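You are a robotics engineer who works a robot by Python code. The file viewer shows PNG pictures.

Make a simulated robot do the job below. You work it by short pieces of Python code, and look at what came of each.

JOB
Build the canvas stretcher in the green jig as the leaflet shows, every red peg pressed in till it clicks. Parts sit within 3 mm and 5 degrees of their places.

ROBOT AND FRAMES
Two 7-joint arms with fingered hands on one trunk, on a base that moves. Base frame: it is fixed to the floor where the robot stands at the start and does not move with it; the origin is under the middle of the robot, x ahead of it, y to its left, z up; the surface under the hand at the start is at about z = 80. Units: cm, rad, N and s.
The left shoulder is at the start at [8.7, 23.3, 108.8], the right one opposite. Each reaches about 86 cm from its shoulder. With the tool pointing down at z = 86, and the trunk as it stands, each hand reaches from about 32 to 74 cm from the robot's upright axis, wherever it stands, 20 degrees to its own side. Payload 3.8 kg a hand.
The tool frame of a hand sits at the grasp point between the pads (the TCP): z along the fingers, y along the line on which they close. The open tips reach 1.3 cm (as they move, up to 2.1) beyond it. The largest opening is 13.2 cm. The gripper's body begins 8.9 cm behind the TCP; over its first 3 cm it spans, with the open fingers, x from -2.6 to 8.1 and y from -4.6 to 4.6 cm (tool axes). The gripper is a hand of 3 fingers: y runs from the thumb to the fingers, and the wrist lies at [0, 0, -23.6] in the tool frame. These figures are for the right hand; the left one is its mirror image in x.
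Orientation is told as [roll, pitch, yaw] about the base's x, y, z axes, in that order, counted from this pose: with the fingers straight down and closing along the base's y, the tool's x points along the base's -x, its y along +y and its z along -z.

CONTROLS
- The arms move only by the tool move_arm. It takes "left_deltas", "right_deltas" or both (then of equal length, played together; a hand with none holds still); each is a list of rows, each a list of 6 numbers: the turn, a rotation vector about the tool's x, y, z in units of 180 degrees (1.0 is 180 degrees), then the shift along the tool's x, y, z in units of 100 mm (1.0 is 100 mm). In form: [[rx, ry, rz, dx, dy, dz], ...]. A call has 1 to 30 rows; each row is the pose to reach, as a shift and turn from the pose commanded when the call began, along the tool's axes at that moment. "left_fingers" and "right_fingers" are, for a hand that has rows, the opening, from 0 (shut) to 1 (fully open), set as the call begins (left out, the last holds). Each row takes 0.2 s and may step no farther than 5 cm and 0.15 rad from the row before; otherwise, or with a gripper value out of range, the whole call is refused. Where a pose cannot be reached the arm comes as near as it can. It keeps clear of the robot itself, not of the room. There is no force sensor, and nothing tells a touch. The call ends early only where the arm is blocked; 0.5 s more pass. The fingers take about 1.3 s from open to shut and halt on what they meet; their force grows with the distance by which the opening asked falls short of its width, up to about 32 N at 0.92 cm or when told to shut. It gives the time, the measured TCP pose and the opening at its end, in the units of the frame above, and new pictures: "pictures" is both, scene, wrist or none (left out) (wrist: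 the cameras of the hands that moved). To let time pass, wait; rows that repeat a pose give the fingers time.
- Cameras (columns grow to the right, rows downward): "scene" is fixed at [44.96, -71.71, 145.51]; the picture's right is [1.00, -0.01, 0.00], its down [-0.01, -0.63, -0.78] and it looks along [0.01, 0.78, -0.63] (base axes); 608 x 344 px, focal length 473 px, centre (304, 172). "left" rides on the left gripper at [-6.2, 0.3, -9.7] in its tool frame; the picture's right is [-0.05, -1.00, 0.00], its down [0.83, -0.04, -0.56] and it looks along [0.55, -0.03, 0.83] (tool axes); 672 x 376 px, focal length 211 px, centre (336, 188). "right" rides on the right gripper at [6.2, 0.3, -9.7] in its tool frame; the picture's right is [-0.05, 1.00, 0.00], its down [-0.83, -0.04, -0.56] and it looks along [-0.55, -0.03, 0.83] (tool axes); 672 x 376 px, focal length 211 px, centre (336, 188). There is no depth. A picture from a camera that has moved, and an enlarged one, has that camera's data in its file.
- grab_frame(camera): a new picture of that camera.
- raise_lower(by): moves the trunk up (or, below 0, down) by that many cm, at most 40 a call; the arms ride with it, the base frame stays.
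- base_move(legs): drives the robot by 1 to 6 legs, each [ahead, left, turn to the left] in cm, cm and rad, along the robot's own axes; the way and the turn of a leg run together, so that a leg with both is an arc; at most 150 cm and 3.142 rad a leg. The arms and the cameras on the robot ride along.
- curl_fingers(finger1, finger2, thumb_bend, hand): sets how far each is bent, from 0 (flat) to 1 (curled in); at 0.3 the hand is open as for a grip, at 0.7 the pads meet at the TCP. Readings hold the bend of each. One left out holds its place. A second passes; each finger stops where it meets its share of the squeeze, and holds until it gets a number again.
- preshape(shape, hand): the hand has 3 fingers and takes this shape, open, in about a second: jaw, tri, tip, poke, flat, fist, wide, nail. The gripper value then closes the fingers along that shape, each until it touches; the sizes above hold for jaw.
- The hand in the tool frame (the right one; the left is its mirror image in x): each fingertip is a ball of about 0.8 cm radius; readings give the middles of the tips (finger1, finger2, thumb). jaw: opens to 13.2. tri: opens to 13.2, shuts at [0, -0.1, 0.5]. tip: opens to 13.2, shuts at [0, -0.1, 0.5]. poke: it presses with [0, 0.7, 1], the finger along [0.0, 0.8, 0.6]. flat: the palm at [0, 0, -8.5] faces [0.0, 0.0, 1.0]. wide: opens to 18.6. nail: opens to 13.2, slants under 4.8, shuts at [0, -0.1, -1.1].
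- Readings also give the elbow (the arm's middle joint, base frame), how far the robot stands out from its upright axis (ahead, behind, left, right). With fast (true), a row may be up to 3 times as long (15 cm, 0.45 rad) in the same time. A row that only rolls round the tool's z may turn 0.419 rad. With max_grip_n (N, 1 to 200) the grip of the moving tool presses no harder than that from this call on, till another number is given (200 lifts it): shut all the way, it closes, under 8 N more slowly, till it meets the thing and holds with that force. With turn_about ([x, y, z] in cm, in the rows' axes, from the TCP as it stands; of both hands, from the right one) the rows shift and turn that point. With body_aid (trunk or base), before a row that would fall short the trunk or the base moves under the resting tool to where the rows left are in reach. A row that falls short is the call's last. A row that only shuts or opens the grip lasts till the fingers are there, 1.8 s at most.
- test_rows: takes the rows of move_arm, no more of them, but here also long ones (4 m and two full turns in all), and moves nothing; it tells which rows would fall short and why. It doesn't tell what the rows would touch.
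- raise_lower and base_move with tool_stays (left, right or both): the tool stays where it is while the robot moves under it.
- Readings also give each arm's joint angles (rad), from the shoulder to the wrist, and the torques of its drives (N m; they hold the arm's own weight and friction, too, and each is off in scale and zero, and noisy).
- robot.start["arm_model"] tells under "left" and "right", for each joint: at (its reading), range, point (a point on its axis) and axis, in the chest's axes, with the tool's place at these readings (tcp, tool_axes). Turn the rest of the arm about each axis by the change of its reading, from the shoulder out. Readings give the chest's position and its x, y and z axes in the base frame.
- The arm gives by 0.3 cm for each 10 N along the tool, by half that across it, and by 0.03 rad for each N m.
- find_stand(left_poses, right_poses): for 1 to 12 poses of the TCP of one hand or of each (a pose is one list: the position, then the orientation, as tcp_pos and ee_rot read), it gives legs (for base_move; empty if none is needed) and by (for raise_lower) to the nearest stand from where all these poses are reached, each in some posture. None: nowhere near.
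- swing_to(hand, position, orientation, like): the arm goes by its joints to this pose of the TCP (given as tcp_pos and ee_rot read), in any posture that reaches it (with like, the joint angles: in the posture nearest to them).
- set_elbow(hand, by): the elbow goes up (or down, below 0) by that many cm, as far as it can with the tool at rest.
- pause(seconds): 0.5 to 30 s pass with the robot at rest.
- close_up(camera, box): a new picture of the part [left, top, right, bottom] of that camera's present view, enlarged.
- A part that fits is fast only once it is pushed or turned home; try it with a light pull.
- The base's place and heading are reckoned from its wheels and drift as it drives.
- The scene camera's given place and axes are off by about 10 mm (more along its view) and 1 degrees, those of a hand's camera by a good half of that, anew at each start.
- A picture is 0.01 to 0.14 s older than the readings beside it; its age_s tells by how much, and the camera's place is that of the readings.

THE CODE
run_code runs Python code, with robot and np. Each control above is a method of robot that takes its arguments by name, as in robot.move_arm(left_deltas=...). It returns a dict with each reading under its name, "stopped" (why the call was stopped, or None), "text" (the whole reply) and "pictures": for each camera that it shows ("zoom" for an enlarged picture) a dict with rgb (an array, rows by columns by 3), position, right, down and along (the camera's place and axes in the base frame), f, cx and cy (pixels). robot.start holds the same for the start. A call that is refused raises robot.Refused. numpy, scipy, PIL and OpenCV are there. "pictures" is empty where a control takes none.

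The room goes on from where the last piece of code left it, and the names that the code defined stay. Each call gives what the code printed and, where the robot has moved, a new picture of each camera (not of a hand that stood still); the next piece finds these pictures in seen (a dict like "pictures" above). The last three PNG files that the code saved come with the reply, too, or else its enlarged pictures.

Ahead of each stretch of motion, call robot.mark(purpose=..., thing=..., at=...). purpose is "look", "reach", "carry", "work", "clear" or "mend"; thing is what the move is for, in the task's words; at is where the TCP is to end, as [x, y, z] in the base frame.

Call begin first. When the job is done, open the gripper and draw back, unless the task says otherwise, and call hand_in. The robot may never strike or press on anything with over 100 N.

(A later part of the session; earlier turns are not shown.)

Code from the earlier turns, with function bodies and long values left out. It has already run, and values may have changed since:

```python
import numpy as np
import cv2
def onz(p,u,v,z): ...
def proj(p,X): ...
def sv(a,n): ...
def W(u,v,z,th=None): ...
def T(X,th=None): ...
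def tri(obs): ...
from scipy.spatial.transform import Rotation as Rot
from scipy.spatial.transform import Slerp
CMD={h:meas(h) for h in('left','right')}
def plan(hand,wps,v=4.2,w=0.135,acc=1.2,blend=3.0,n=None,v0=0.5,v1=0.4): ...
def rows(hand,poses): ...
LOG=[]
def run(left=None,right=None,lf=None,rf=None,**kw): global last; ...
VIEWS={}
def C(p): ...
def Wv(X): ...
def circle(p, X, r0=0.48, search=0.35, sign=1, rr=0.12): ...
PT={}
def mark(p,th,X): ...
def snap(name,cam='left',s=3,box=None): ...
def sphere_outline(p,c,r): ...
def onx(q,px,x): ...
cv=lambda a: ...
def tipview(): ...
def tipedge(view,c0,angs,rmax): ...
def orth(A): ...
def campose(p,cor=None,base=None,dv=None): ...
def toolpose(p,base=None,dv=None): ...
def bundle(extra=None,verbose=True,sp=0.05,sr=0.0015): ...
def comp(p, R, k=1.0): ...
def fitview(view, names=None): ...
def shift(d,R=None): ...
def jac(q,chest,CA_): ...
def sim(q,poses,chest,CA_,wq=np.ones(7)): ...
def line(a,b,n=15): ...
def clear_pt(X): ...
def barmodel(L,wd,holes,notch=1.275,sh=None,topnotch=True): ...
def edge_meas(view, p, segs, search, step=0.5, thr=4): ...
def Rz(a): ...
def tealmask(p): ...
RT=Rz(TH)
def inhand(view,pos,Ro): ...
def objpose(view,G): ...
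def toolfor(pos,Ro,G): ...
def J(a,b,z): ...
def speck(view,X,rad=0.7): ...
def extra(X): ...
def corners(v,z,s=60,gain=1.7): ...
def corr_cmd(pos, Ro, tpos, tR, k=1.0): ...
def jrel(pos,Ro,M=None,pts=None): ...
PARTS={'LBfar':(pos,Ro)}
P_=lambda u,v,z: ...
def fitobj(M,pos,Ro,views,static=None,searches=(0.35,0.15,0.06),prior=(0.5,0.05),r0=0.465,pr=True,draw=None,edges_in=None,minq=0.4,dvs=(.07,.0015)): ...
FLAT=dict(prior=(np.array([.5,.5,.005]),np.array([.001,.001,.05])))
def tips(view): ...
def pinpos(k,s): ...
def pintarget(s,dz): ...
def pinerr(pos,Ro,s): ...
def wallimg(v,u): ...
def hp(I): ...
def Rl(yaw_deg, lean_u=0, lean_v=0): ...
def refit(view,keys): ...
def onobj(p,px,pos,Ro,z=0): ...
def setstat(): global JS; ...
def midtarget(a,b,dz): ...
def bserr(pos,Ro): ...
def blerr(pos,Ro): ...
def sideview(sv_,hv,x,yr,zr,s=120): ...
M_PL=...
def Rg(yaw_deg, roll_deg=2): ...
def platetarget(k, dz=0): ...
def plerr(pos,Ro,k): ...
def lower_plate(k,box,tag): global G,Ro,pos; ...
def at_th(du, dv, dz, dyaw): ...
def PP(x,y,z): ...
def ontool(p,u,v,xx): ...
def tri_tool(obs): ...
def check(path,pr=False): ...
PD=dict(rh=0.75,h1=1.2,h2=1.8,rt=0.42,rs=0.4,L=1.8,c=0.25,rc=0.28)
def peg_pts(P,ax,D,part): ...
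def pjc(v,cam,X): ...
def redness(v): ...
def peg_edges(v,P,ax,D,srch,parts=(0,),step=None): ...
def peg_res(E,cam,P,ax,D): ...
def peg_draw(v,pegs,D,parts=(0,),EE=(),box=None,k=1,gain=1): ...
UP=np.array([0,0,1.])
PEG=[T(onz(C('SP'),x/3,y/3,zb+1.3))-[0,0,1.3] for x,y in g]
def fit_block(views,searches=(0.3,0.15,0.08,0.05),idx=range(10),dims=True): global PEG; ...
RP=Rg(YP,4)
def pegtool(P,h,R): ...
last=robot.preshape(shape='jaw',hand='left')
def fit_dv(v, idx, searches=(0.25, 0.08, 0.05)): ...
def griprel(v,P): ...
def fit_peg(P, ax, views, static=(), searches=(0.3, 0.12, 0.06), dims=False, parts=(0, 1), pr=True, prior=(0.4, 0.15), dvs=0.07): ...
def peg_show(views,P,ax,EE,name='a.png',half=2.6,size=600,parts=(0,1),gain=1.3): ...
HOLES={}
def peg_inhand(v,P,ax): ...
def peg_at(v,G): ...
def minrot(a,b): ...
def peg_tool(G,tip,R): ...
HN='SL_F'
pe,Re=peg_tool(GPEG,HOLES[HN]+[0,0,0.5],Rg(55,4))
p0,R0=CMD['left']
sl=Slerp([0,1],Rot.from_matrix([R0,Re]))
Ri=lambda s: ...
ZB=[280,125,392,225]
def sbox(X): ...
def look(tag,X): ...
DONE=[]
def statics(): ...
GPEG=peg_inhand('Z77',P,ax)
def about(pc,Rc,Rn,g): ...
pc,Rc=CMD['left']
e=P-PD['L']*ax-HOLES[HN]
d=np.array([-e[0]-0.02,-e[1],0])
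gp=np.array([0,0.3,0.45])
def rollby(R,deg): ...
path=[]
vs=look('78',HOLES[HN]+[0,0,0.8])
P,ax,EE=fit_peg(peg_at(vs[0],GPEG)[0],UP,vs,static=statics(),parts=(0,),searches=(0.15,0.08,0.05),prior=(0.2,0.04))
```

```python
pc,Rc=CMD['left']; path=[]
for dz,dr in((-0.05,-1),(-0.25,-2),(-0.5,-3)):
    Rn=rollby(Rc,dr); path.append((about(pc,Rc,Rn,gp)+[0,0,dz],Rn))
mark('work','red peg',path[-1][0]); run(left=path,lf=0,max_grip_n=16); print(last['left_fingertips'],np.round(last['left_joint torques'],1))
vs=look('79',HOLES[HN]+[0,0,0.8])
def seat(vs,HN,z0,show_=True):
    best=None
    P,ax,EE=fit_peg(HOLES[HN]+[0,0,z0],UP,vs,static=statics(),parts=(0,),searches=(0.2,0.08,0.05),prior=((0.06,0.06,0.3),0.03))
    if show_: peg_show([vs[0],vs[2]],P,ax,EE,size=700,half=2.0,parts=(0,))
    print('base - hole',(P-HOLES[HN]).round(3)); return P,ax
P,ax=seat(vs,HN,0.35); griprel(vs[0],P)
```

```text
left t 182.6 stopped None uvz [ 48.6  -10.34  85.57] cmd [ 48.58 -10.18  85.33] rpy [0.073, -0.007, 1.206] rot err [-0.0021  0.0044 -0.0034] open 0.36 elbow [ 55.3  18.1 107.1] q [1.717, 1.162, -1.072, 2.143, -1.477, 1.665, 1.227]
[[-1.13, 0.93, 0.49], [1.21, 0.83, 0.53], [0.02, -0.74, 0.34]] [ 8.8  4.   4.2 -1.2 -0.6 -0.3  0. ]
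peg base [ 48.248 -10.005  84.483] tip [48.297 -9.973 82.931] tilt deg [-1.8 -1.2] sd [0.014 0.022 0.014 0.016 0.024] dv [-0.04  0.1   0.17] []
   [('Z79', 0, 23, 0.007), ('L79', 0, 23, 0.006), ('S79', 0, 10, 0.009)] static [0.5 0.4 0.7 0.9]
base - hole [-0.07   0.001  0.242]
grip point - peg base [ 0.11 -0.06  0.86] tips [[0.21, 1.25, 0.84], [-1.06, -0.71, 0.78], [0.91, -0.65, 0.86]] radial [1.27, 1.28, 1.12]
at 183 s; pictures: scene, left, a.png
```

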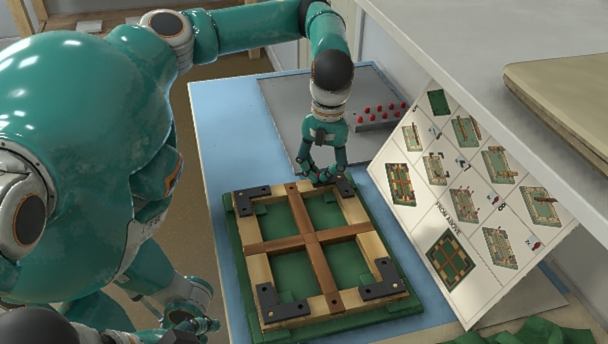

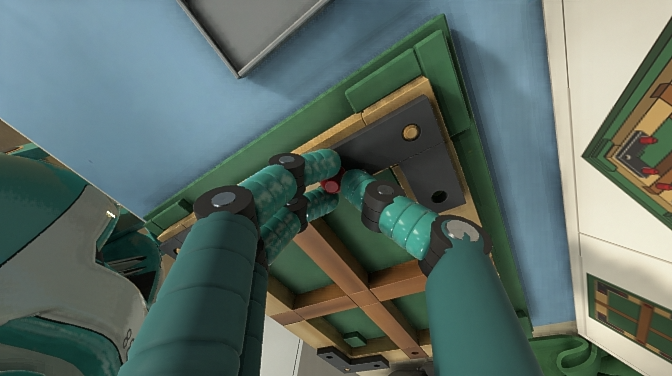

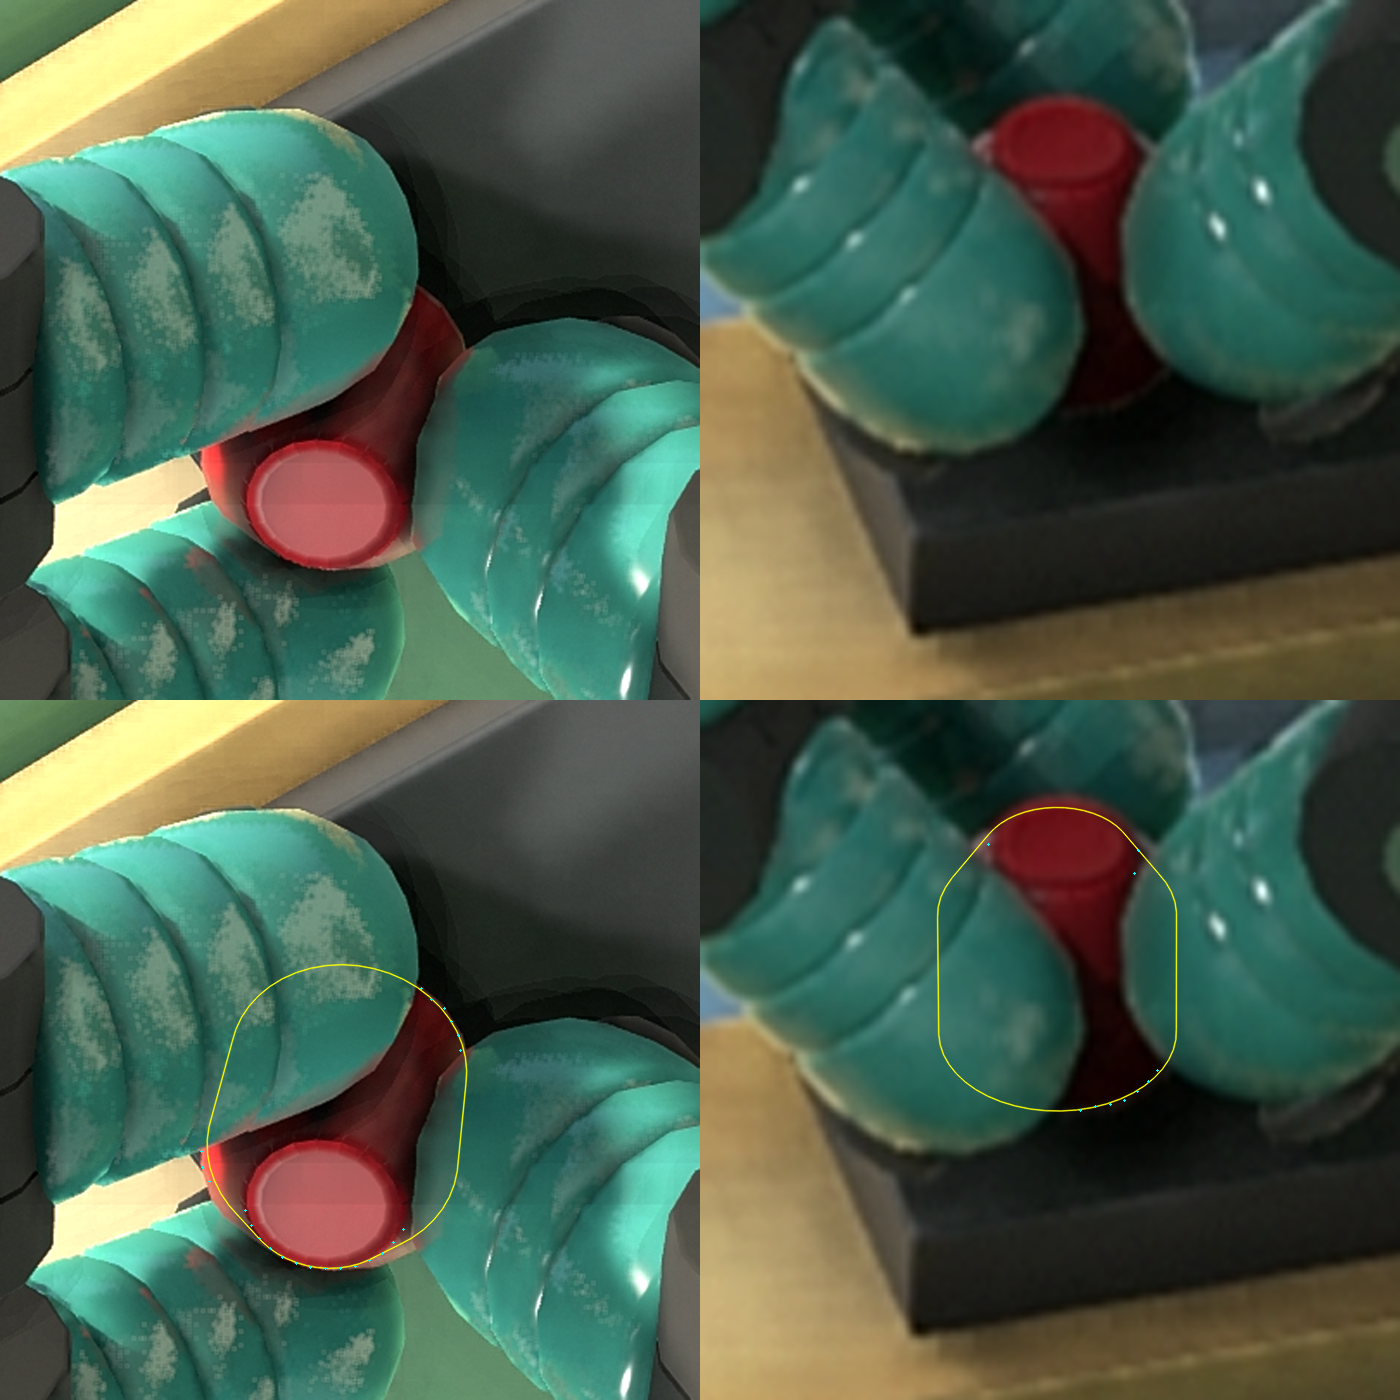

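```python
path=[shift((-0.05,0.03,-0.3)),shift((-0.05,0.03,-0.6))]
mark('work','red peg',path[-1][0]); run(left=path); print(last['left_fingertips'],np.round(last['left_joint torques'],1))
vs=look('80',HOLES[HN]+[0,0,0.8])
P,ax=seat(vs,HN,0.08); griprel(vs[0],P); t,R=toolpose(VIEWS[vs[0]]); print('give',(t-CMD['left'][0]).round(2))
```

```text
left t 183.4 stopped None uvz [ 48.62 -10.4   85.4 ] cmd [ 48.53 -10.15  84.73] rpy [0.067, -0.006, 1.206] rot err [-0.0051 -0.0008 -0.0034] open 0.41 elbow [ 54.9  17.9 107. ] q [1.712, 1.164, -1.072, 2.145, -1.485, 1.66, 1.225]
[[-1.13, 0.93, 0.49], [1.21, 0.83, 0.53], [0.04, -0.77, 0.21]] [ 6.5  3.   1.5 -1.3 -0.6 -0.4  0. ]
peg base [48.257 -9.996 84.286] tip [48.313 -9.967 82.735] tilt deg [-2.1 -1.1] sd [0.015 0.023 0.015 0.017 0.024] dv [-0.04  0.15  0.12] []
   [('Z80', 0, 22, 0.01), ('L80', 0, 25, 0.008), ('S80', 0, 9, 0.007)] static [0.7 0.8 0.5 0.7]
base - hole [-0.062  0.011  0.046]
grip point - peg base [ 0.13 -0.09  0.83] tips [[0.23, 1.22, 0.81], [-1.04, -0.74, 0.75], [0.95, -0.72, 0.97]] radial [1.25, 1.28, 1.19]
give [ 0.11 -0.08  0.79]
at 183 s; pictures: scene, a.png
```

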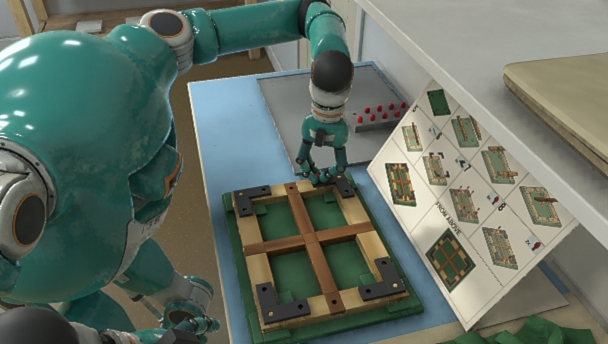

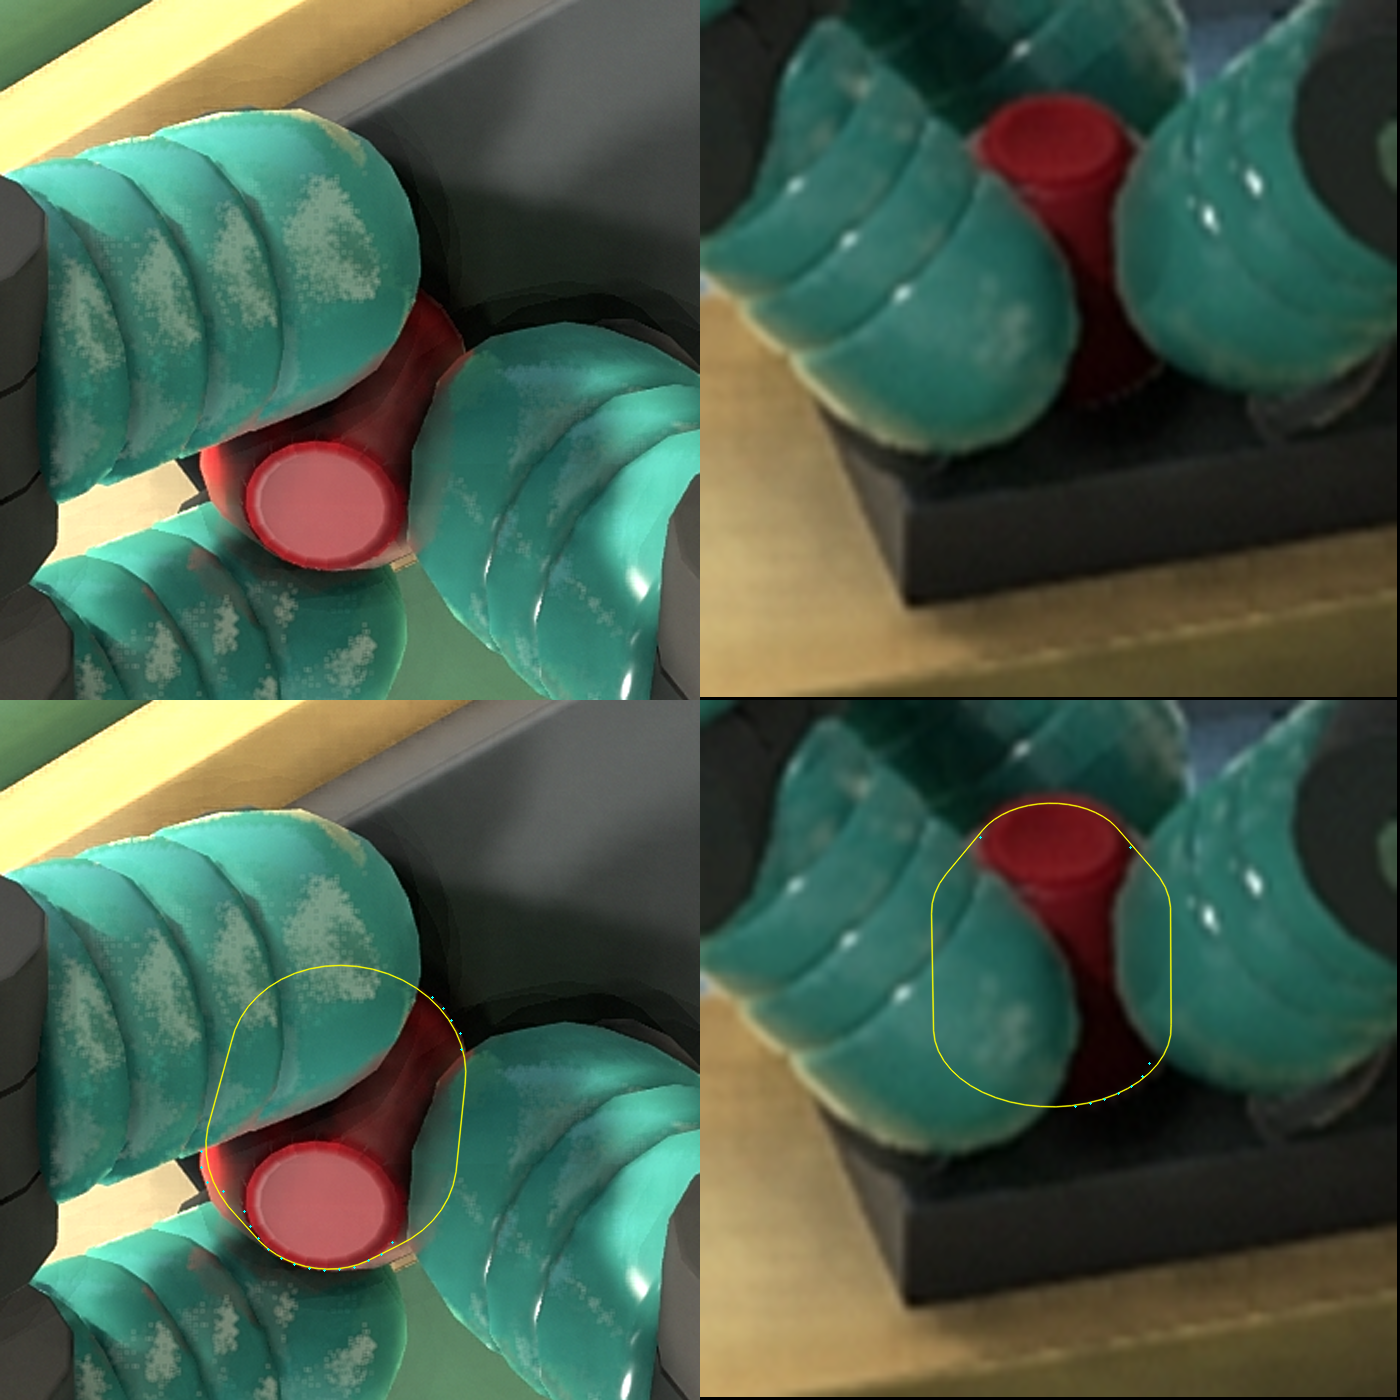

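```python
path=[shift((0.03,-0.03,0.6)),shift((0.06,-0.06,1.1))]
mark('work','red peg',path[-1][0]); run(left=path); print(last['left_fingertips'],np.round(last['left_joint torques'],1))
vs=look('81',HOLES[HN]+[0,0,0.8])
P,ax,EE=fit_peg(HOLES[HN]+[0,0,0.15],UP,vs,static=[HOLES[n] for n in('BL_R','SR_N','F_R','SR_F','N_R')],parts=(0,),searches=(0.2,0.08,0.05),prior=((0.06,0.06,0.3),0.03))
print('base - hole',(P-HOLES[HN]).round(3)); griprel(vs[0],P); t,R=toolpose(VIEWS[vs[0]]); print('give',(t-CMD['left'][0]).round(2))
pp,RR=fitobj(M_PL,*PARTS['PFL'],[vs[1],vs[2]],searches=(0.25,0.1,0.06),r0=0.47,prior=((0.1,0.1,0.3),0.05),dvs=(0.07,0.0015)); print('plate hole moved',(pp+RR@[0,-4.7,0]-HOLES[HN]).round(3),(pp-PARTS['PFL'][0]).round(3))
a,b=VIEWS['S80']['rgb'],VIEWS['S81']['rgb']
sv(cv2.resize(np.hstack([a[200:560,60:500],b[200:560,60:500]]),None,fx=2,fy=2,interpolation=cv2.INTER_CUBIC),'a.png')
```

```text
left t 184.1 stopped None uvz [ 48.6  -10.31  85.66] cmd [ 48.59 -10.21  85.83] rpy [0.075, -0.005, 1.205] rot err [-0.0032  0.007  -0.0043] open 0.35 elbow [ 55.   17.9 107.3] q [1.717, 1.162, -1.07, 2.145, -1.475, 1.669, 1.229]
[[-1.13, 0.93, 0.49], [1.21, 0.83, 0.53], [0.01, -0.71, 0.22]] [13.   4.5  7.4 -1.   0.   0.1  0.1]
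peg base [48.304 -9.993 84.406] tip [48.33  -9.952 82.854] tilt deg [-0.9 -1.5] sd [0.019 0.03  0.025 0.017 0.023] dv [-0.01  0.01 -0.02] []
   [('Z81', 0, 24, 0.009), ('L81', 0, 25, 0.007), ('S81', 0, 13, 0.021)] static [0.6 0.5 0.5]
base - hole [-0.014  0.014  0.165]
grip point - peg base [ 0.06 -0.15  0.83] tips [[0.16, 1.17, 0.82], [-1.11, -0.8, 0.76], [0.85, -0.72, 0.96]] radial [1.18, 1.37, 1.11]
give [ 0.03 -0.09 -0.19]
fit pos [ 53.027 -10.065  84.393] rpy [ 0.0045  0.0024 -1.5804] sd [0.019 0.044 0.04  0.003 0.007 0.002]
  holes [('L81', 0.0, 0.0, 0.9), ('L81', 4.7, 0.0, 0.8), ('S81', 0.0, 0.0, 0.3), ('S81', 4.7, 0.0, 0.5)] edges [('L81', 27, 0.58), ('S81', 24, 0.29)] static 0 [] dv [-0.001  0.012  0.003 -0.    -0.    -0.   ]
plate hole moved [ 0.009 -0.014  0.132] [ 0.009 -0.007  0.153]
at 184 s; pictures: scene, a.png
```

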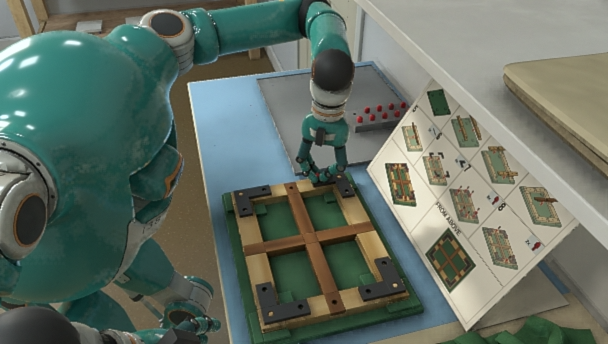

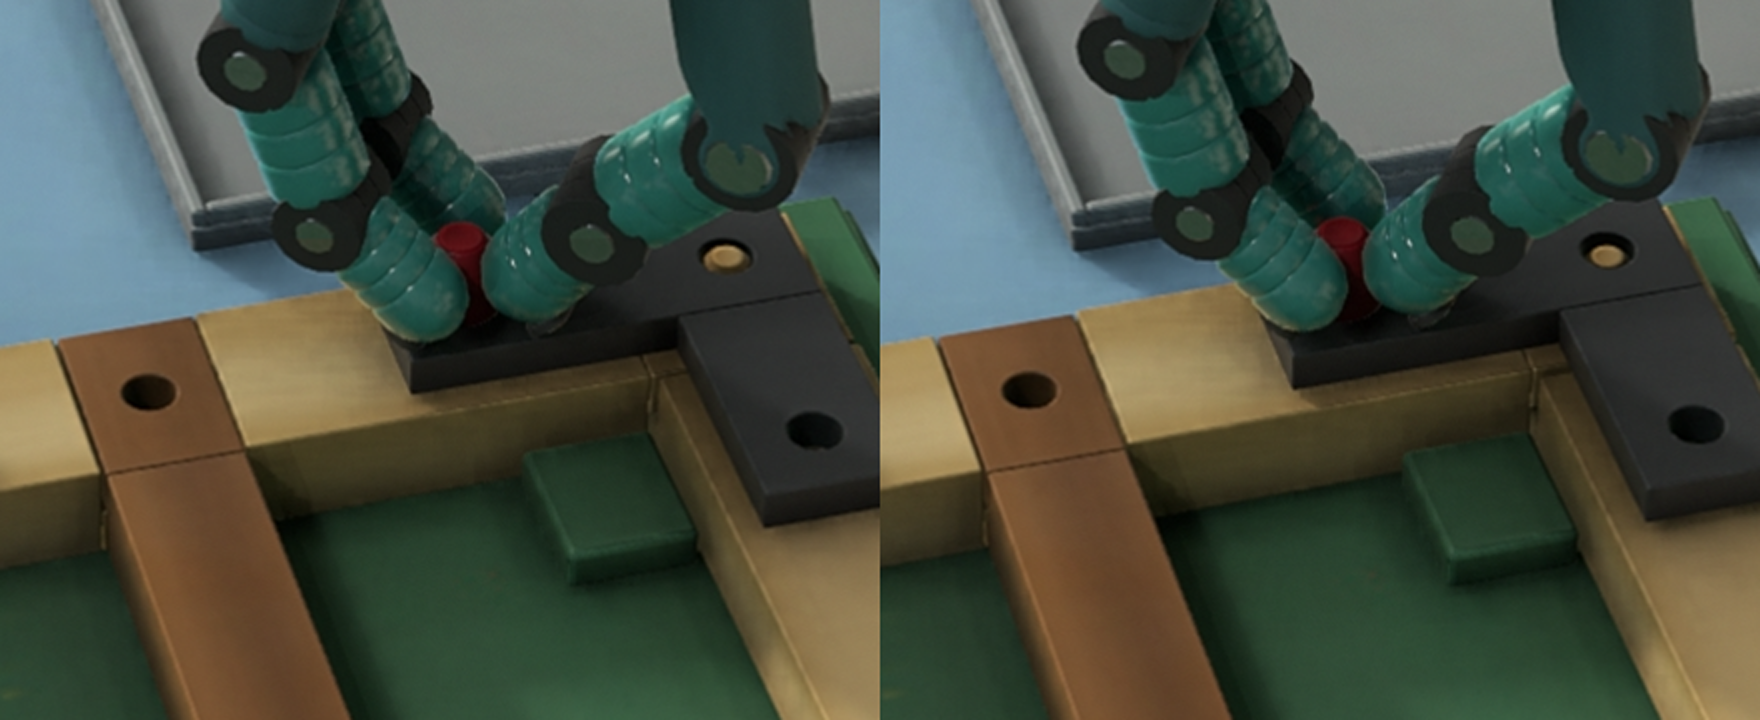

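```python
DONE.append('SL_F'); LEFT=[0,1,2,3,4,6,7,8,9]; NV=[82]
def tag(): NV[0]+=1; return str(NV[0])
def route(first,lastw,R0,Re,zc,rev=False,**kw):
    # first: waypoints that leave, lastw: waypoints that arrive; a via point keeps off the leaflet
    sl=Slerp([0,1],Rot.from_matrix([R0,Re])); a,b=T(first[-1]),T(lastw[0]); jig,tr=(b,a) if rev else (a,b)
    s=(1.5-jig[1])/(tr[1]-jig[1]); u0=jig[0]+s*(tr[0]-jig[0])
    for uv in np.arange(u0,44,-1.0):
        via=np.array([uv,1.5,zc]); l1,l2=np.linalg.norm(via-a),np.linalg.norm(via-b)
        wps=[(x,R0) for x in first]+[(Wv(via),sl(l1/(l1+l2)).as_matrix())]+[(x,Re) for x in lastw]
        path=plan('left',wps,**kw)
        import io,contextlib
        with contextlib.redirect_stdout(io.StringIO()): w=check(path)
        if w['leaflet']>=2.5: break
    w=check(path); assert w['leaflet']>=2 and w['wall']>0.6 and w['shelf']>2 and w['bracket']>1.5 and w['err']<0.15 and len(path)<=28
    return path
def fetch(i,R=RP,h=1.15,down=0.22):
    p0,R0=CMD['left']; pe=pegtool(PEG[i],h,R)
    path=route([p0+[0,0,2.9]],[pe+[0,0,3.0],pe],R0,R,88.6,v=4.6,acc=1.1,blend=1.7)
    path=[(p0-[0,0,down],R0)]*2+path
    mark('reach','red peg',pe); run(left=path,lf=2.1/13.2,max_grip_n=200)
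    n=tag(); snap('L'+n); EE=fit_dv('L'+n,LEFT); e=griprel('L'+n,PEG[i])
    sv(peg_draw('L'+n,[(PEG[j],UP) for j in LEFT],PD,EE=EE,box=[600,300,1400,800],k=1.2)[0],'c.png')
    return e
def seated(HN):
    n='S'+tag(); snap(n,'scene',6,sbox(HOLES[HN]+[0,0,0.8]))
    P,ax,EE=fit_peg(HOLES[HN]+[0,0,0.03],UP,[n],parts=(0,),searches=(0.2,0.08,0.05),prior=((0.02,0.02,0.3),0.01),pr=False)
    print(HN,'seated: base - hole',(P-HOLES[HN]).round(3)); peg_show([n],P,ax,EE,'b.png',half=2.0,size=500,parts=(0,)); return n
e=fetch(0); n=seated('SL_F')
pp,RR=fitobj(M_PL,*PARTS['PFL'],[n],searches=(0.2,0.1,0.06),r0=0.47,prior=((0.03,0.03,0.3),0.01)); print((pp-PARTS['PFL'][0]).round(3))
```

```text
check 11 {'shelf': 5.0, 'bracket': 7.3, 'leaflet': 2.6, 'wall': 11.4, 'joint': 0.3, 'err': 0} end elbow [ 47.6  32.  111.3] [ 1.46  1.67 -1.03  1.78 -1.43  1.51  0.27]
left t 187.2 stopped None uvz [65.75 10.3  84.19] cmd [65.62 10.4  84.36] rpy [0.074, 0.001, 1.122] rot err [ 0.0009  0.0042 -0.0007] open 2.23 elbow [ 47.9  32.1 111. ] q [1.457, 1.653, -1.026, 1.768, -1.433, 1.52, 0.267]
dv [-0.053  0.024  0.087] [(0, 60), (1, 60), (2, 60), (3, 60), (4, 17), (6, 60), (7, 57)]
grip point - peg base [ 0.09 -0.06  1.06] tips [[-0.34, 1.99, 1.11], [-1.9, 0.14, 1.1], [1.77, -1.46, 0.94]] radial [2.02, 1.9, 2.3]
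SL_F seated: base - hole [-0.03   0.008  0.087]
fit pos [ 53.04  -10.067  84.265] rpy [-0.0003 -0.0046 -1.5791] sd [0.014 0.028 0.027 0.003 0.005 0.003]
  holes [('S84', 0.0, 0.0, 0.5), ('S84', 4.7, 0.0, 0.5)] edges [('S84', 37, 0.17)] static 0 [] dv []
[ 0.022 -0.009  0.026]
at 187 s; pictures: scene, left, c.png, b.png
```

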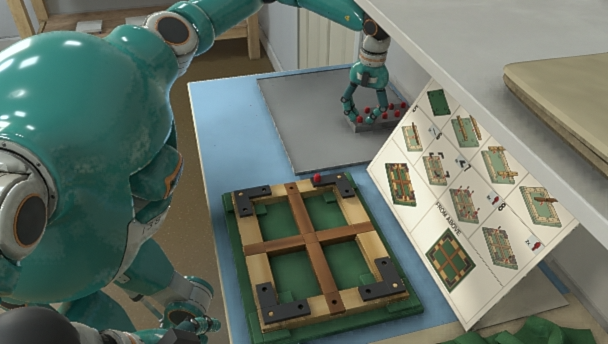

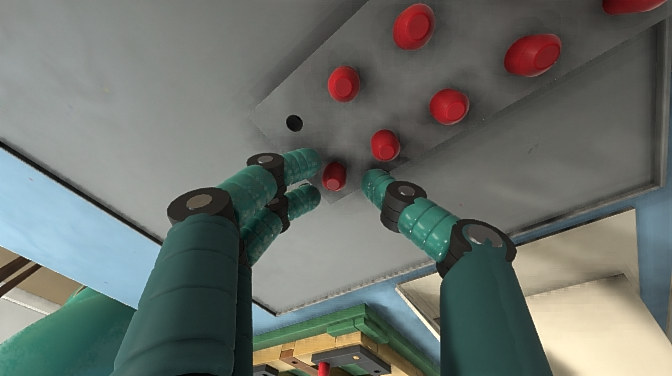

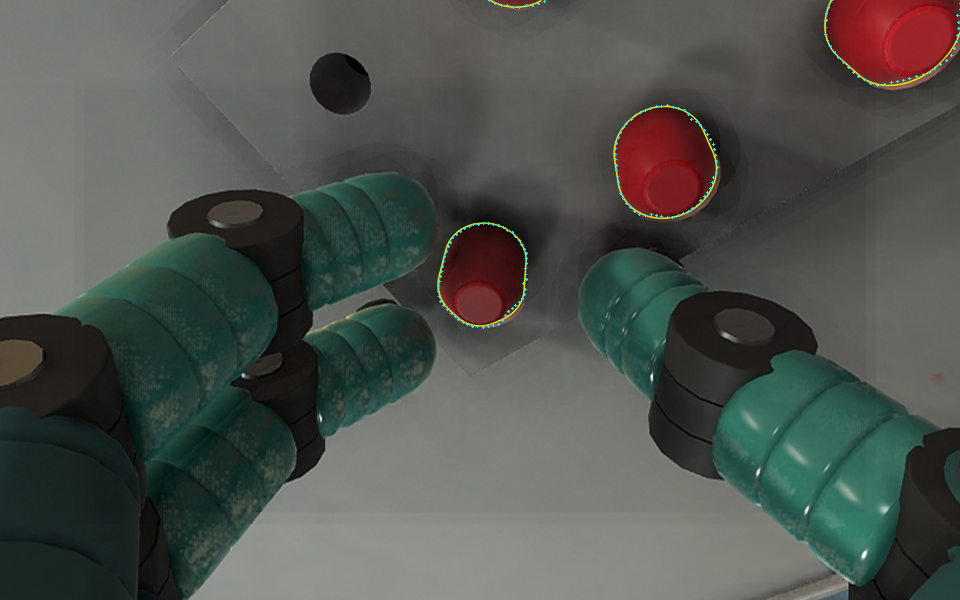

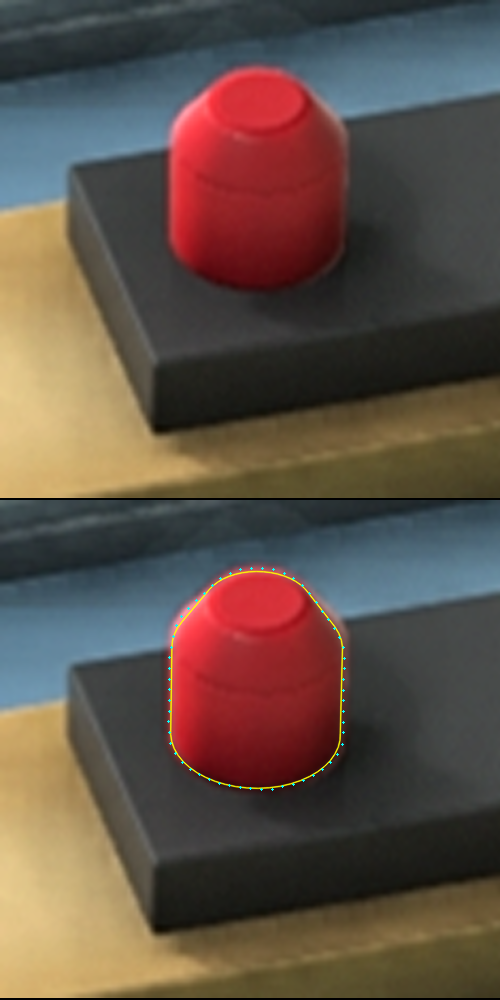

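```python
obs=[]
for v in('L76','Z76','S76','L83'):
    p=C(v); c,r,q,sd=circle(p,np.r_[PEG[5][:2],82.75],0.47,0.15,rr=0.06); print(v,c.round(3),round(r,3),round(q,2),round(sd,3)); obs.append((p,*proj(p,Wv(c))))
X,e=tri(obs); print('block hole',T(X).round(3),e,'peg base',PEG[5].round(3))
p=C('S76'); Xh=T(onz(p,*obs[2][1:],T(X)[2]))
P,ax,EE=fit_peg(Xh+[0,0,0.03],UP,['SP2'],parts=(0,),searches=(0.2,0.08,0.05),prior=((0.02,0.02,0.3),0.01),pr=False); print('resting peg, scene only: base - hole',(P-Xh).round(3))
```

```text
L76 [65.426 14.14  82.75 ] 0.461 1.15 0.002
Z76 [65.411 14.152 82.75 ] 0.463 1.06 0.004
S76 [65.434 14.155 82.75 ] 0.445 0.92 0.003
L83 [65.41  14.157 82.75 ] 0.464 0.99 0.003
block hole [65.422 14.15  82.76 ] [array([-0.4, -0.1]), array([ 0.8, -0. ]), array([-0.2, -0.1]), array([0.6, 0.1])] peg base [65.399 14.167 82.812]
resting peg, scene only: base - hole [-0.032  0.014  0.065]
at 187 s; pictures: none, as the robot has not moved
```

```python
def grip(e,h=1.08):
    d=np.array([-e[0],-e[1],h-e[2]]); d[:2]*=0.8
    path=[shift(d)]*2
    mark('reach','red peg',path[-1][0]); run(left=path,lf=0,max_grip_n=10); print(last['left_fingertips'])
def carry(i,HN,yaw=55,G=None,under=2.0,dz=0.6):
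    global GPEG,P,ax,vs
    G=(np.array([-0.01,0.155,1.47]),np.array([-0.005,0.19,-0.982])) if G is None else G
    pe,Re=peg_tool(G,HOLES[HN]+[0,0,dz],Rg(yaw,4))
    Rn=rollby(Re,-under); pe=about(pe,Re,Rn,G[0]-PD['L']*G[1]); Re=Rn
    p0,R0=CMD['left']; up=np.r_[p0[:2],88.9]
    path=route([up],[np.r_[pe[:2],89.5],pe],R0,Re,89.7,rev=True,v=4.4,acc=1.0,blend=1.7)
    mark('carry','red peg',pe); run(left=path); print(last['left_fingertips']); LEFT.remove(i)
    vs=look(tag(),HOLES[HN]+[0,0,1.5])
    P,ax,EE=fit_peg(*peg_at(vs[0],G),vs,static=statics(),searches=(0.3,0.2,0.1,0.06)); peg_show([vs[0],vs[2]],P,ax,EE,size=500)
    GPEG=peg_inhand(vs[0],P,ax); print(np.round(GPEG,3).tolist(),'tip - hole',(P-PD['L']*ax-HOLES[HN]).round(3))
grip(e); carry(0,'F_L')
```

```text
Traceback (most recent call last):
  File "code120", line 17, in <module>
    grip(e); carry(0,'F_L')
    ~~~~^^^
  File "code120", line 4, in grip
    path=[shift(d)]*2
          ~~~~~^^^
  File "code27", line 2, in shift
    p,Rc=CMD['left']; return (p+W(*d),Rc if R is None else R)
                              ~^~~~~~
ValueError: operands could not be broadcast together with shapes (3,) (3,2)
at 187 s; pictures: none, as the robot has not moved
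```

```python
e=griprel('L83',PEG[0]); grip(e); carry(0,'F_L')
```

```text
grip point - peg base [ 0.09 -0.06  1.06] tips [[-0.34, 1.99, 1.11], [-1.9, 0.14, 1.1], [1.77, -1.46, 0.94]] radial [2.02, 1.9, 2.3]
left t 188.7 stopped None uvz [65.59 10.25 84.18] cmd [65.55 10.44 84.38] rpy [0.072, 0.001, 1.124] rot err [0.     0.0024 0.0013] open 0.41 elbow [ 47.8  32.  111.1] q [1.456, 1.656, -1.026, 1.772, -1.433, 1.52, 0.271]
[[-1.21, 1.07, 0.49], [1.18, 0.88, 0.47], [0.05, -0.93, 0.45]]
check 12 {'shelf': 4.7, 'bracket': 6.3, 'leaflet': 3.2, 'wall': 11.4, 'joint': 0.21, 'err': 0} end elbow [ 55.7  12.5 107.4] [ 1.8   1.01 -1.08  1.79 -1.42  1.78  1.07]
left t 191.5 stopped None uvz [ 53.19 -15.09  87.62] cmd [ 53.22 -14.96  87.82] rpy [0.158, -0.008, 1.211] rot err [0.0034 0.0006 0.0014] open 0.12 elbow [ 55.8  12.7 108.6] q [1.864, 1.025, -1.161, 1.791, -1.388, 1.728, 1.058]
[[-1.2, 0.82, 0.36], [1.16, 0.55, 0.43], [0.03, -0.51, 0.18]]
peg base [ 52.708 -14.695  85.609] tip [ 52.56  -15.206  84.15 ] tilt deg [ 5.8 20.1] sd [0.015 0.01  0.016 0.011 0.011] dv [-0.05  0.15  0.15] []
   [('Z85', 0, 9, 0.019), ('Z85', 1, 23, 0.012), ('L85', 0, 8, 0.012), ('L85', 1, 21, 0.01), ('S85', 0, 7, 0.008), ('S85', 1, 6, 0.091)] static [0.8 1.8 0.4 1.3 0.7 1.8 0.4]
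[[0.097, 0.173, 2.218], [-0.331, 0.257, -0.908]] tip - hole [-0.406 -0.448 -0.091]
at 192 s; pictures: scene, left, a.png
```

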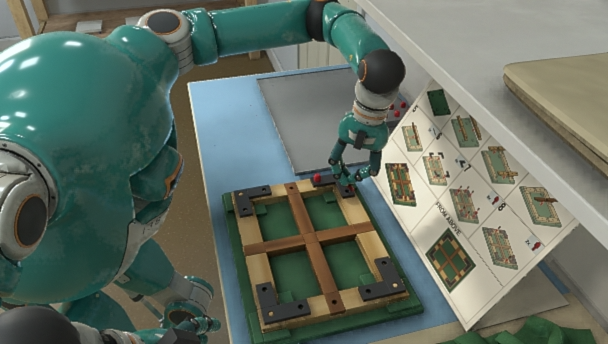

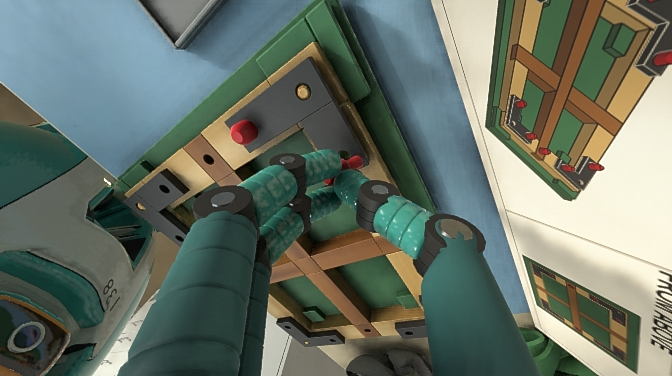

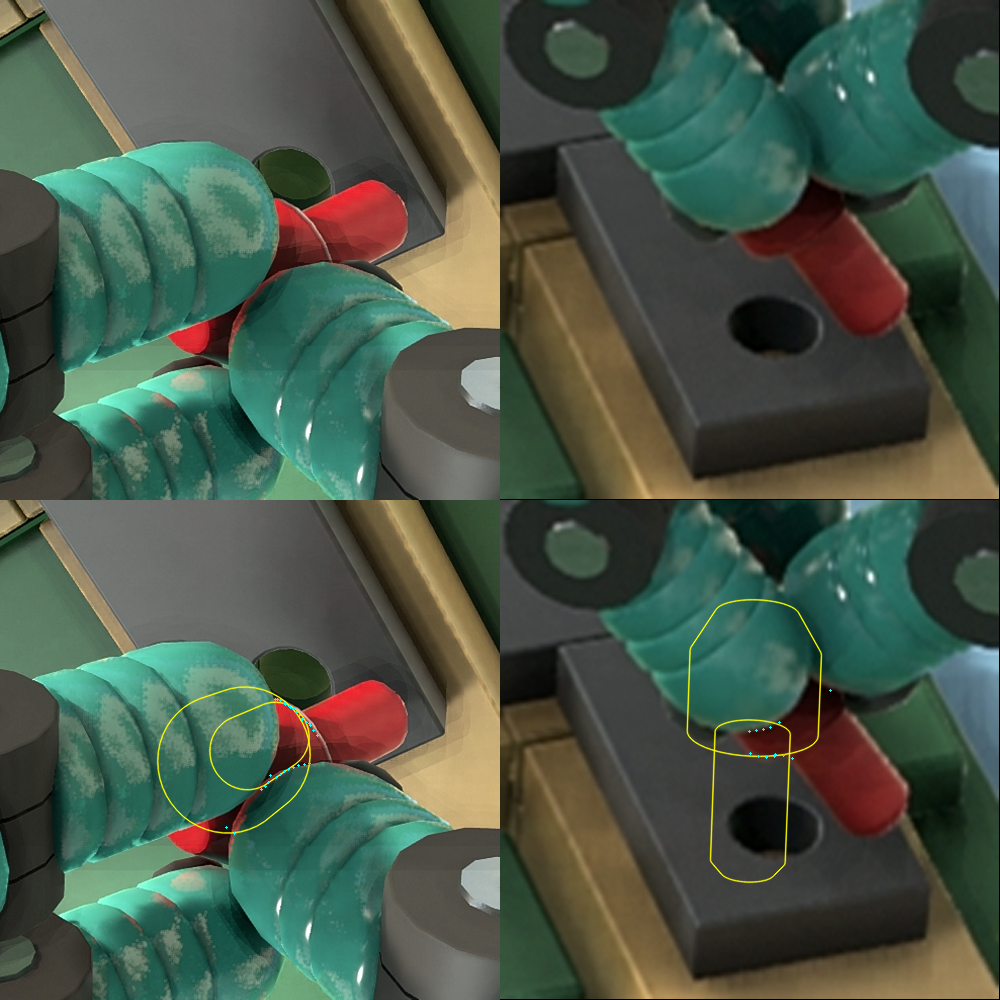

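```python
def pix(v,x,y,size=500,half=2.6):
    cam=campose(VIEWS[v]); c=pjc(v,cam,P-0.2*ax); k=VIEWS[v]['f']/((Wv(P)-cam[0])@cam[1][:,2]); h=half*k; return int(c[0]-h)+x*2*h/size,int(c[1]-h)+y*2*h/size
tipX,e_=tri([(C('Z85'),*pix('Z85',385,208)),(C('S85'),*pix('S85',380,313))]); print(T(tipX),e_)
a0=np.array([-0.53,0.37,0.76]); a0/=np.linalg.norm(a0)
P2,ax2,EE=fit_peg(T(tipX)+1.5*a0,a0,vs,static=statics(),searches=(0.3,0.2,0.1,0.06),prior=(0.4,0.4)); P,ax=P2,ax2; peg_show([vs[0],vs[2]],P,ax,EE,size=750,half=2.0)
GPEG=peg_inhand(vs[0],P,ax); print(np.round(GPEG,3).tolist(),'tip - hole',(P-PD['L']*ax-HOLES['F_L']).round(3),'tilt',np.degrees(np.arccos(ax[2])))
for x in VIEWS[vs[0]]['tips']:
    d=np.array(x)-GPEG[0]; h=d@GPEG[1]; print('tip along',round(h,2),'radial',round(np.linalg.norm(d-h*GPEG[1]),2))
print(VIEWS['Z85']['tips'],VIEWS['S85'].get('tips'))
```

```text
[ 53.97253297 -15.27163741  84.68785013] [array([ 0.7, -0. ]), array([-0.2, -0. ])]
peg base [ 53.134 -14.838  85.933] tip [ 53.971 -15.289  84.706] tilt deg [-39.1  21. ] sd [0.008 0.009 0.011 0.012 0.009] dv [-0.04  0.16  0.16] []
   [('Z85', 0, 17, 0.009), ('Z85', 1, 32, 0.004), ('L85', 0, 16, 0.034), ('L85', 1, 33, 0.005), ('S85', 0, 9, 0.018), ('S85', 1, 52, 0.018)] static [1.  2.  0.4 1.4 0.7 1.6 0.7]
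[[-0.028, -0.196, 1.835], [0.065, 0.725, -0.685]] tip - hole [ 1.005 -0.531  0.464] tilt 37.786677246400224
tip along 1.67 radial 1.34
tip along 1.58 radial 1.2
tip along 0.91 radial 1.42
[[-1.2   0.82  0.36]
 [ 1.16  0.55  0.43]
 [ 0.03 -0.51  0.18]] None
at 192 s; pictures: a.png
```

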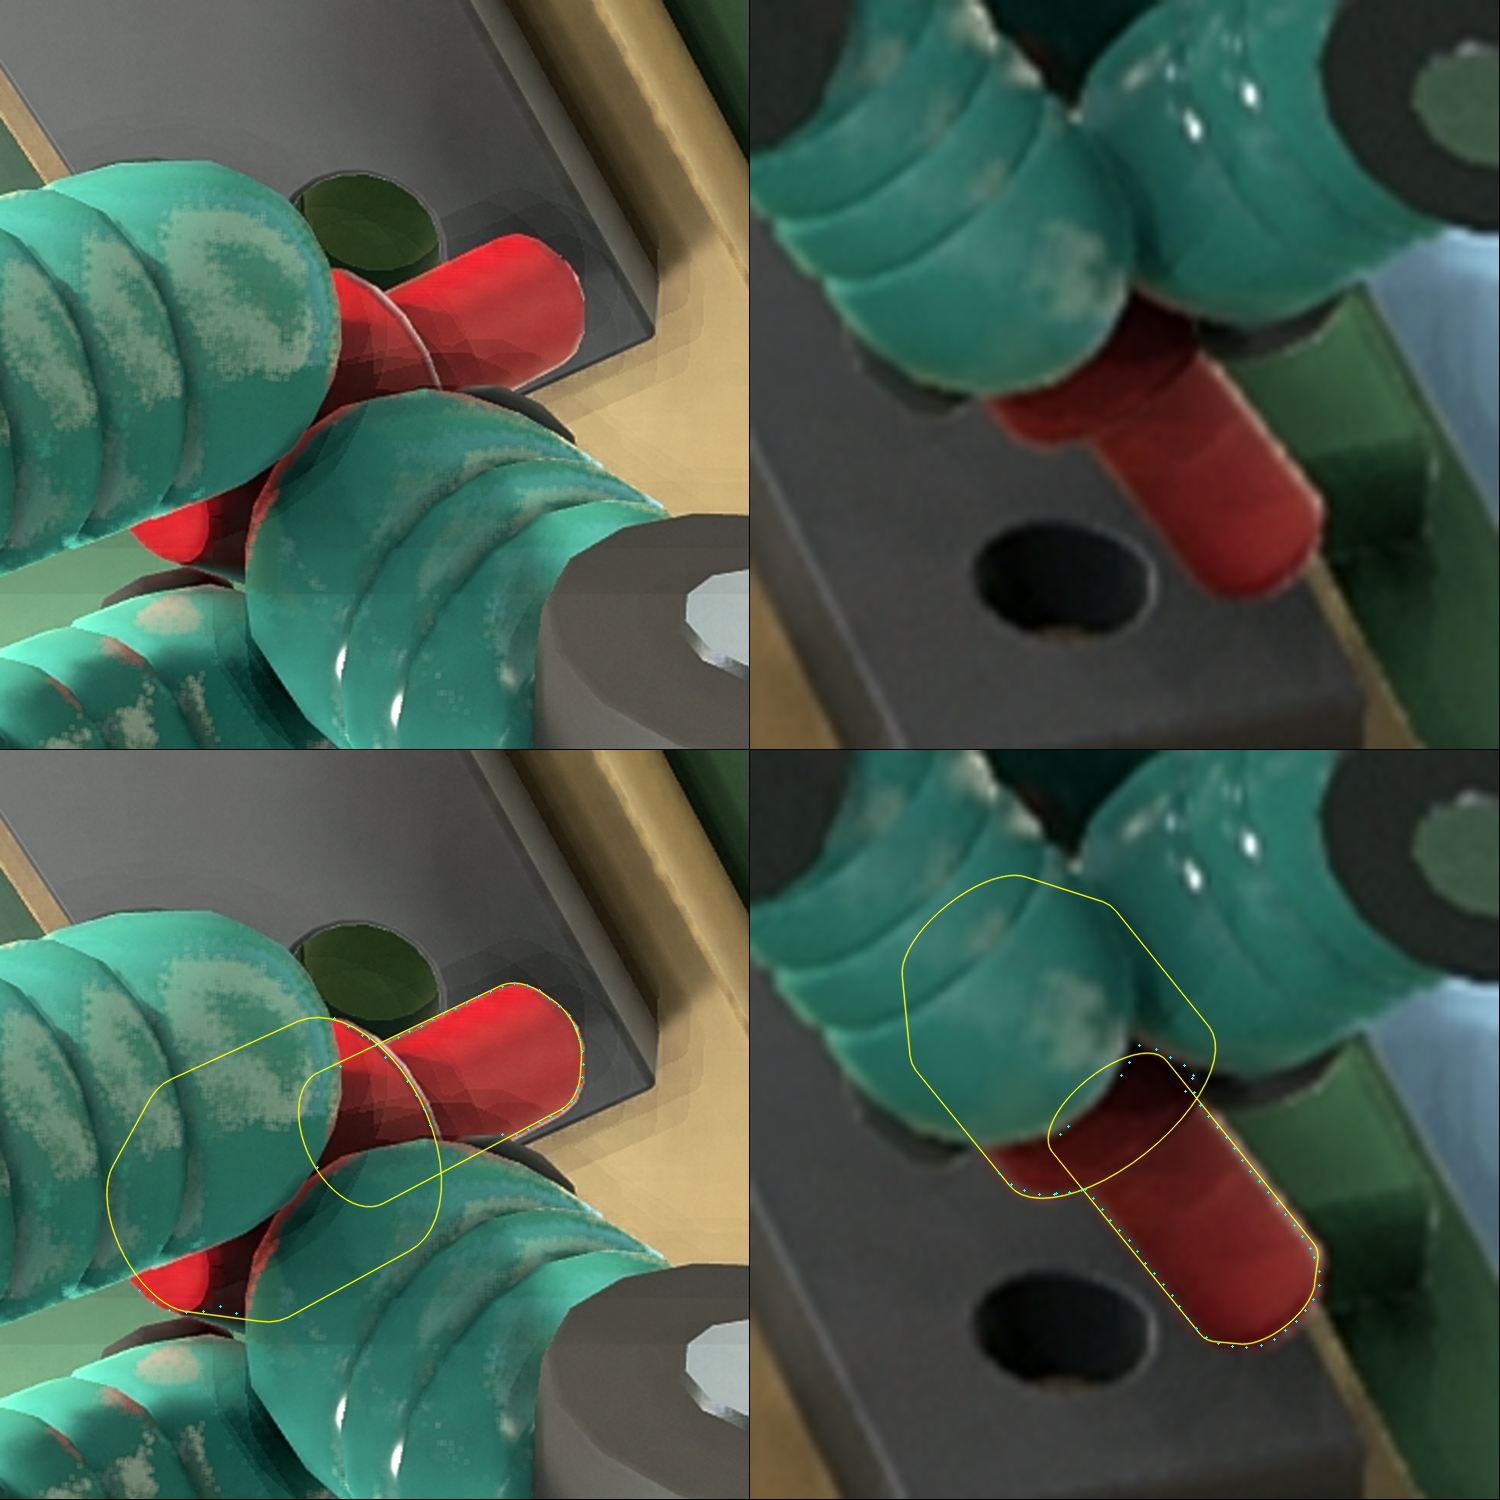

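```python
HN='F_L'; G=GPEG; p0,R0=CMD['left']; tipT=G[0]-PD['L']*G[1]
tip0=p0+R0@tipT
for yaw in(45,25,10,-10,-30,-50):
  for under in(0,8):
    pe,Re=peg_tool(G,HOLES[HN]+[0,0,0.5],Rg(yaw,4)); Rn=rollby(Re,-under); pe=about(pe,Re,Rn,tipT); Re=Rn
    ang=Rot.from_matrix(R0.T@Re).magnitude(); N=int(np.ceil(ang/0.13)); sl=Slerp([0,1],Rot.from_matrix([R0,Re])); path=[]
    for s in np.arange(1,N+1)/N:
        R=sl(s).as_matrix(); path.append((tip0*(1-s)+(pe+Re@tipT)*s+[0,0,0.4*np.sin(np.pi*s)]-R@tipT,R))
    print(yaw,under,end=' '); check(path)
    r=robot.test_rows(left_deltas=rows('left',path)); print('    ',r['text'][:200].replace('\n',' '))
```

```text
45 0 check 6 {'shelf': 6.9, 'bracket': 12.1, 'leaflet': -1.3, 'wall': 13.1, 'joint': 0.0, 'err': 3.85} end elbow [ 53.8  -0.3 108.6] [ 2.02  0.64 -1.56  0.96 -0.97  2.01  0.49]
     every row is in reach left fingertips at the last pose, as now bent (base frame): [[56.0, -0.3, 87.8], [54.9, -2.5, 87.8], [56.3, -1.9, 87.0]]
45 8 check 5 {'shelf': 6.9, 'bracket': 12.1, 'leaflet': 1.0, 'wall': 15.0, 'joint': 0.0, 'err': 1.06} end elbow [ 54.9   3.5 108.2] [ 1.95  0.76 -1.37  1.19 -1.09  2.01  0.63]
     every row is in reach left fingertips at the last pose, as now bent (base frame): [[55.6, -0.1, 87.8], [54.5, -2.2, 87.8], [56.0, -1.7, 87.2]]
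25 0 check 7 {'shelf': 5.7, 'bracket': 12.1, 'leaflet': 0.7, 'wall': 18.0, 'joint': 0.0, 'err': 2.78} end elbow [ 52.2  -3.5 111.2] [ 2.13  0.56 -1.76  1.02 -1.    2.01  0.21]
     every row is in reach left fingertips at the last pose, as now bent (base frame): [[56.2, -0.7, 87.8], [54.5, -2.3, 87.8], [56.0, -2.3, 87.0]]
25 8 check 6 {'shelf': 6.4, 'bracket': 12.0, 'leaflet': 1.7, 'wall': 18.7, 'joint': 0.0, 'err': 0.94} end elbow [ 54.    0.6 110.5] [ 2.06  0.69 -1.54  1.22 -1.13  2.01  0.34]
     every row is in reach left fingertips at the last pose, as now bent (base frame): [[55.9, -0.3, 87.8], [54.2, -2.0, 87.8], [55.7, -2.0, 87.2]]
10 0 check 8 {'shelf': 3.9, 'bracket': 12.1, 'leaflet': 2.4, 'wall': 19.6, 'joint': 0.0, 'err': 0.99} end elbow [ 51.3  -4.8 113. ] [ 2.2   0.52 -1.83  1.14 -1.06  2.01  0.05]
     every row is in reach left fingertips at the last pose, as now bent (base frame): [[56.4, -1.0, 87.8], [54.2, -2.2, 87.8], [55.7, -2.5, 87.0]]
10 8 check 8 {'shelf': 5.1, 'bracket': 11.9, 'leaflet': 3.1, 'wall': 20.0, 'joint': 0.0, 'err': 0.42} end elbow [ 53.4  -0.6 111.8] [ 2.11  0.66 -1.6   1.31 -1.19  2.01  0.16]
     every row is in reach left fingertips at the last pose, as now bent (base frame): [[56.1, -0.6, 87.8], [54.1, -1.8, 87.8], [55.5, -2.2, 87.2]]
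-10 0 check 10 {'shelf': 3.0, 'bracket': 12.0, 'leaflet': 4.6, 'wall': 21.0, 'joint': 0.0, 'err': 0.31} end elbow [ 51.1  -4.9 113.9] [ 2.22  0.52 -1.79  1.34 -1.24  2.01 -0.09]
     every row is in reach left fingertips at the last pose, as now bent (base frame): [[56.3, -1.5, 87.8], [54.0, -1.8, 87.8], [55.2, -2.6, 87.0]]
-10 8 check 10 {'shelf': 4.3, 'bracket': 11.8, 'leaflet': 4.8, 'wall': 21.1, 'joint': 0.0, 'err': 0.2} end elbow [ 53.1  -1.1 112.6] [ 2.14  0.64 -1.6   1.47 -1.33  2.01 -0.03]
     every row is in reach left fingertips at the last pose, as now bent (base frame): [[56.3, -1.0, 87.8], [53.9, -1.4, 87.8], [55.2, -2.3, 87.2]]
-30 0 check 13 {'shelf': 2.7, 'bracket': 11.8, 'leaflet': 4.9, 'wall': 21.8, 'joint': 0.0, 'err': 0.16} end elbow [ 51.5  -4.1 114.2] [ 2.22  0.55 -1.73  1.59 -1.43  2.01 -0.2 ]
     every row is in reach left fingertips at the last pose, as now bent (base frame): [[56.2, -1.9, 87.8], [53.8, -1.4, 87.8], [54.7, -2.6, 87.0]]
-30 8 check 12 {'shelf': 4.1, 'bracket': 11.8, 'leaflet': 5.0, 'wall': 21.7, 'joint': 0.0, 'err': 0.13} end elbow [ 53.3  -0.6 112.8] [ 2.14  0.66 -1.57  1.67 -1.48  2.01 -0.2 ]
     every row is in reach left fingertips at the last pose, as now bent (base frame): [[56.3, -1.4, 87.8], [53.9, -1.0, 87.8], [54.8, -2.2, 87.2]]
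-50 0 check 15 {'shelf': 2.9, 'bracket': 11.8, 'leaflet': 5.0, 'wall': 22.3, 'joint': 0.0, 'err': 0.11} end elbow [ 52.3  -2.5 114. ] [ 2.2   0.61 -1.67  1.85 -1.63  2.01 -0.32]
     every row is in reach left fingertips at the last pose, as now bent (base frame): [[55.9, -2.2, 87.8], [53.8, -1.0, 87.8], [54.3, -2.4, 87.0]]
-50 8 check 15 {'shelf': 4.4, 'bracket': 11.7, 'leaflet': 5.1, 'wall': 22.1, 'joint': 0.0, 'err': 0.06} end elbow [ 53.8   0.8 112.5] [ 2.11  0.71 -1.53  1.88 -1.66  2.01 -0.38]
     every row is in reach left fingertips at the last pose, as now bent (base frame): [[56.1, -1.9, 87.8], [54.1, -0.6, 87.8], [54.5, -2.1, 87.2]]
at 192 s; pictures: scene
```

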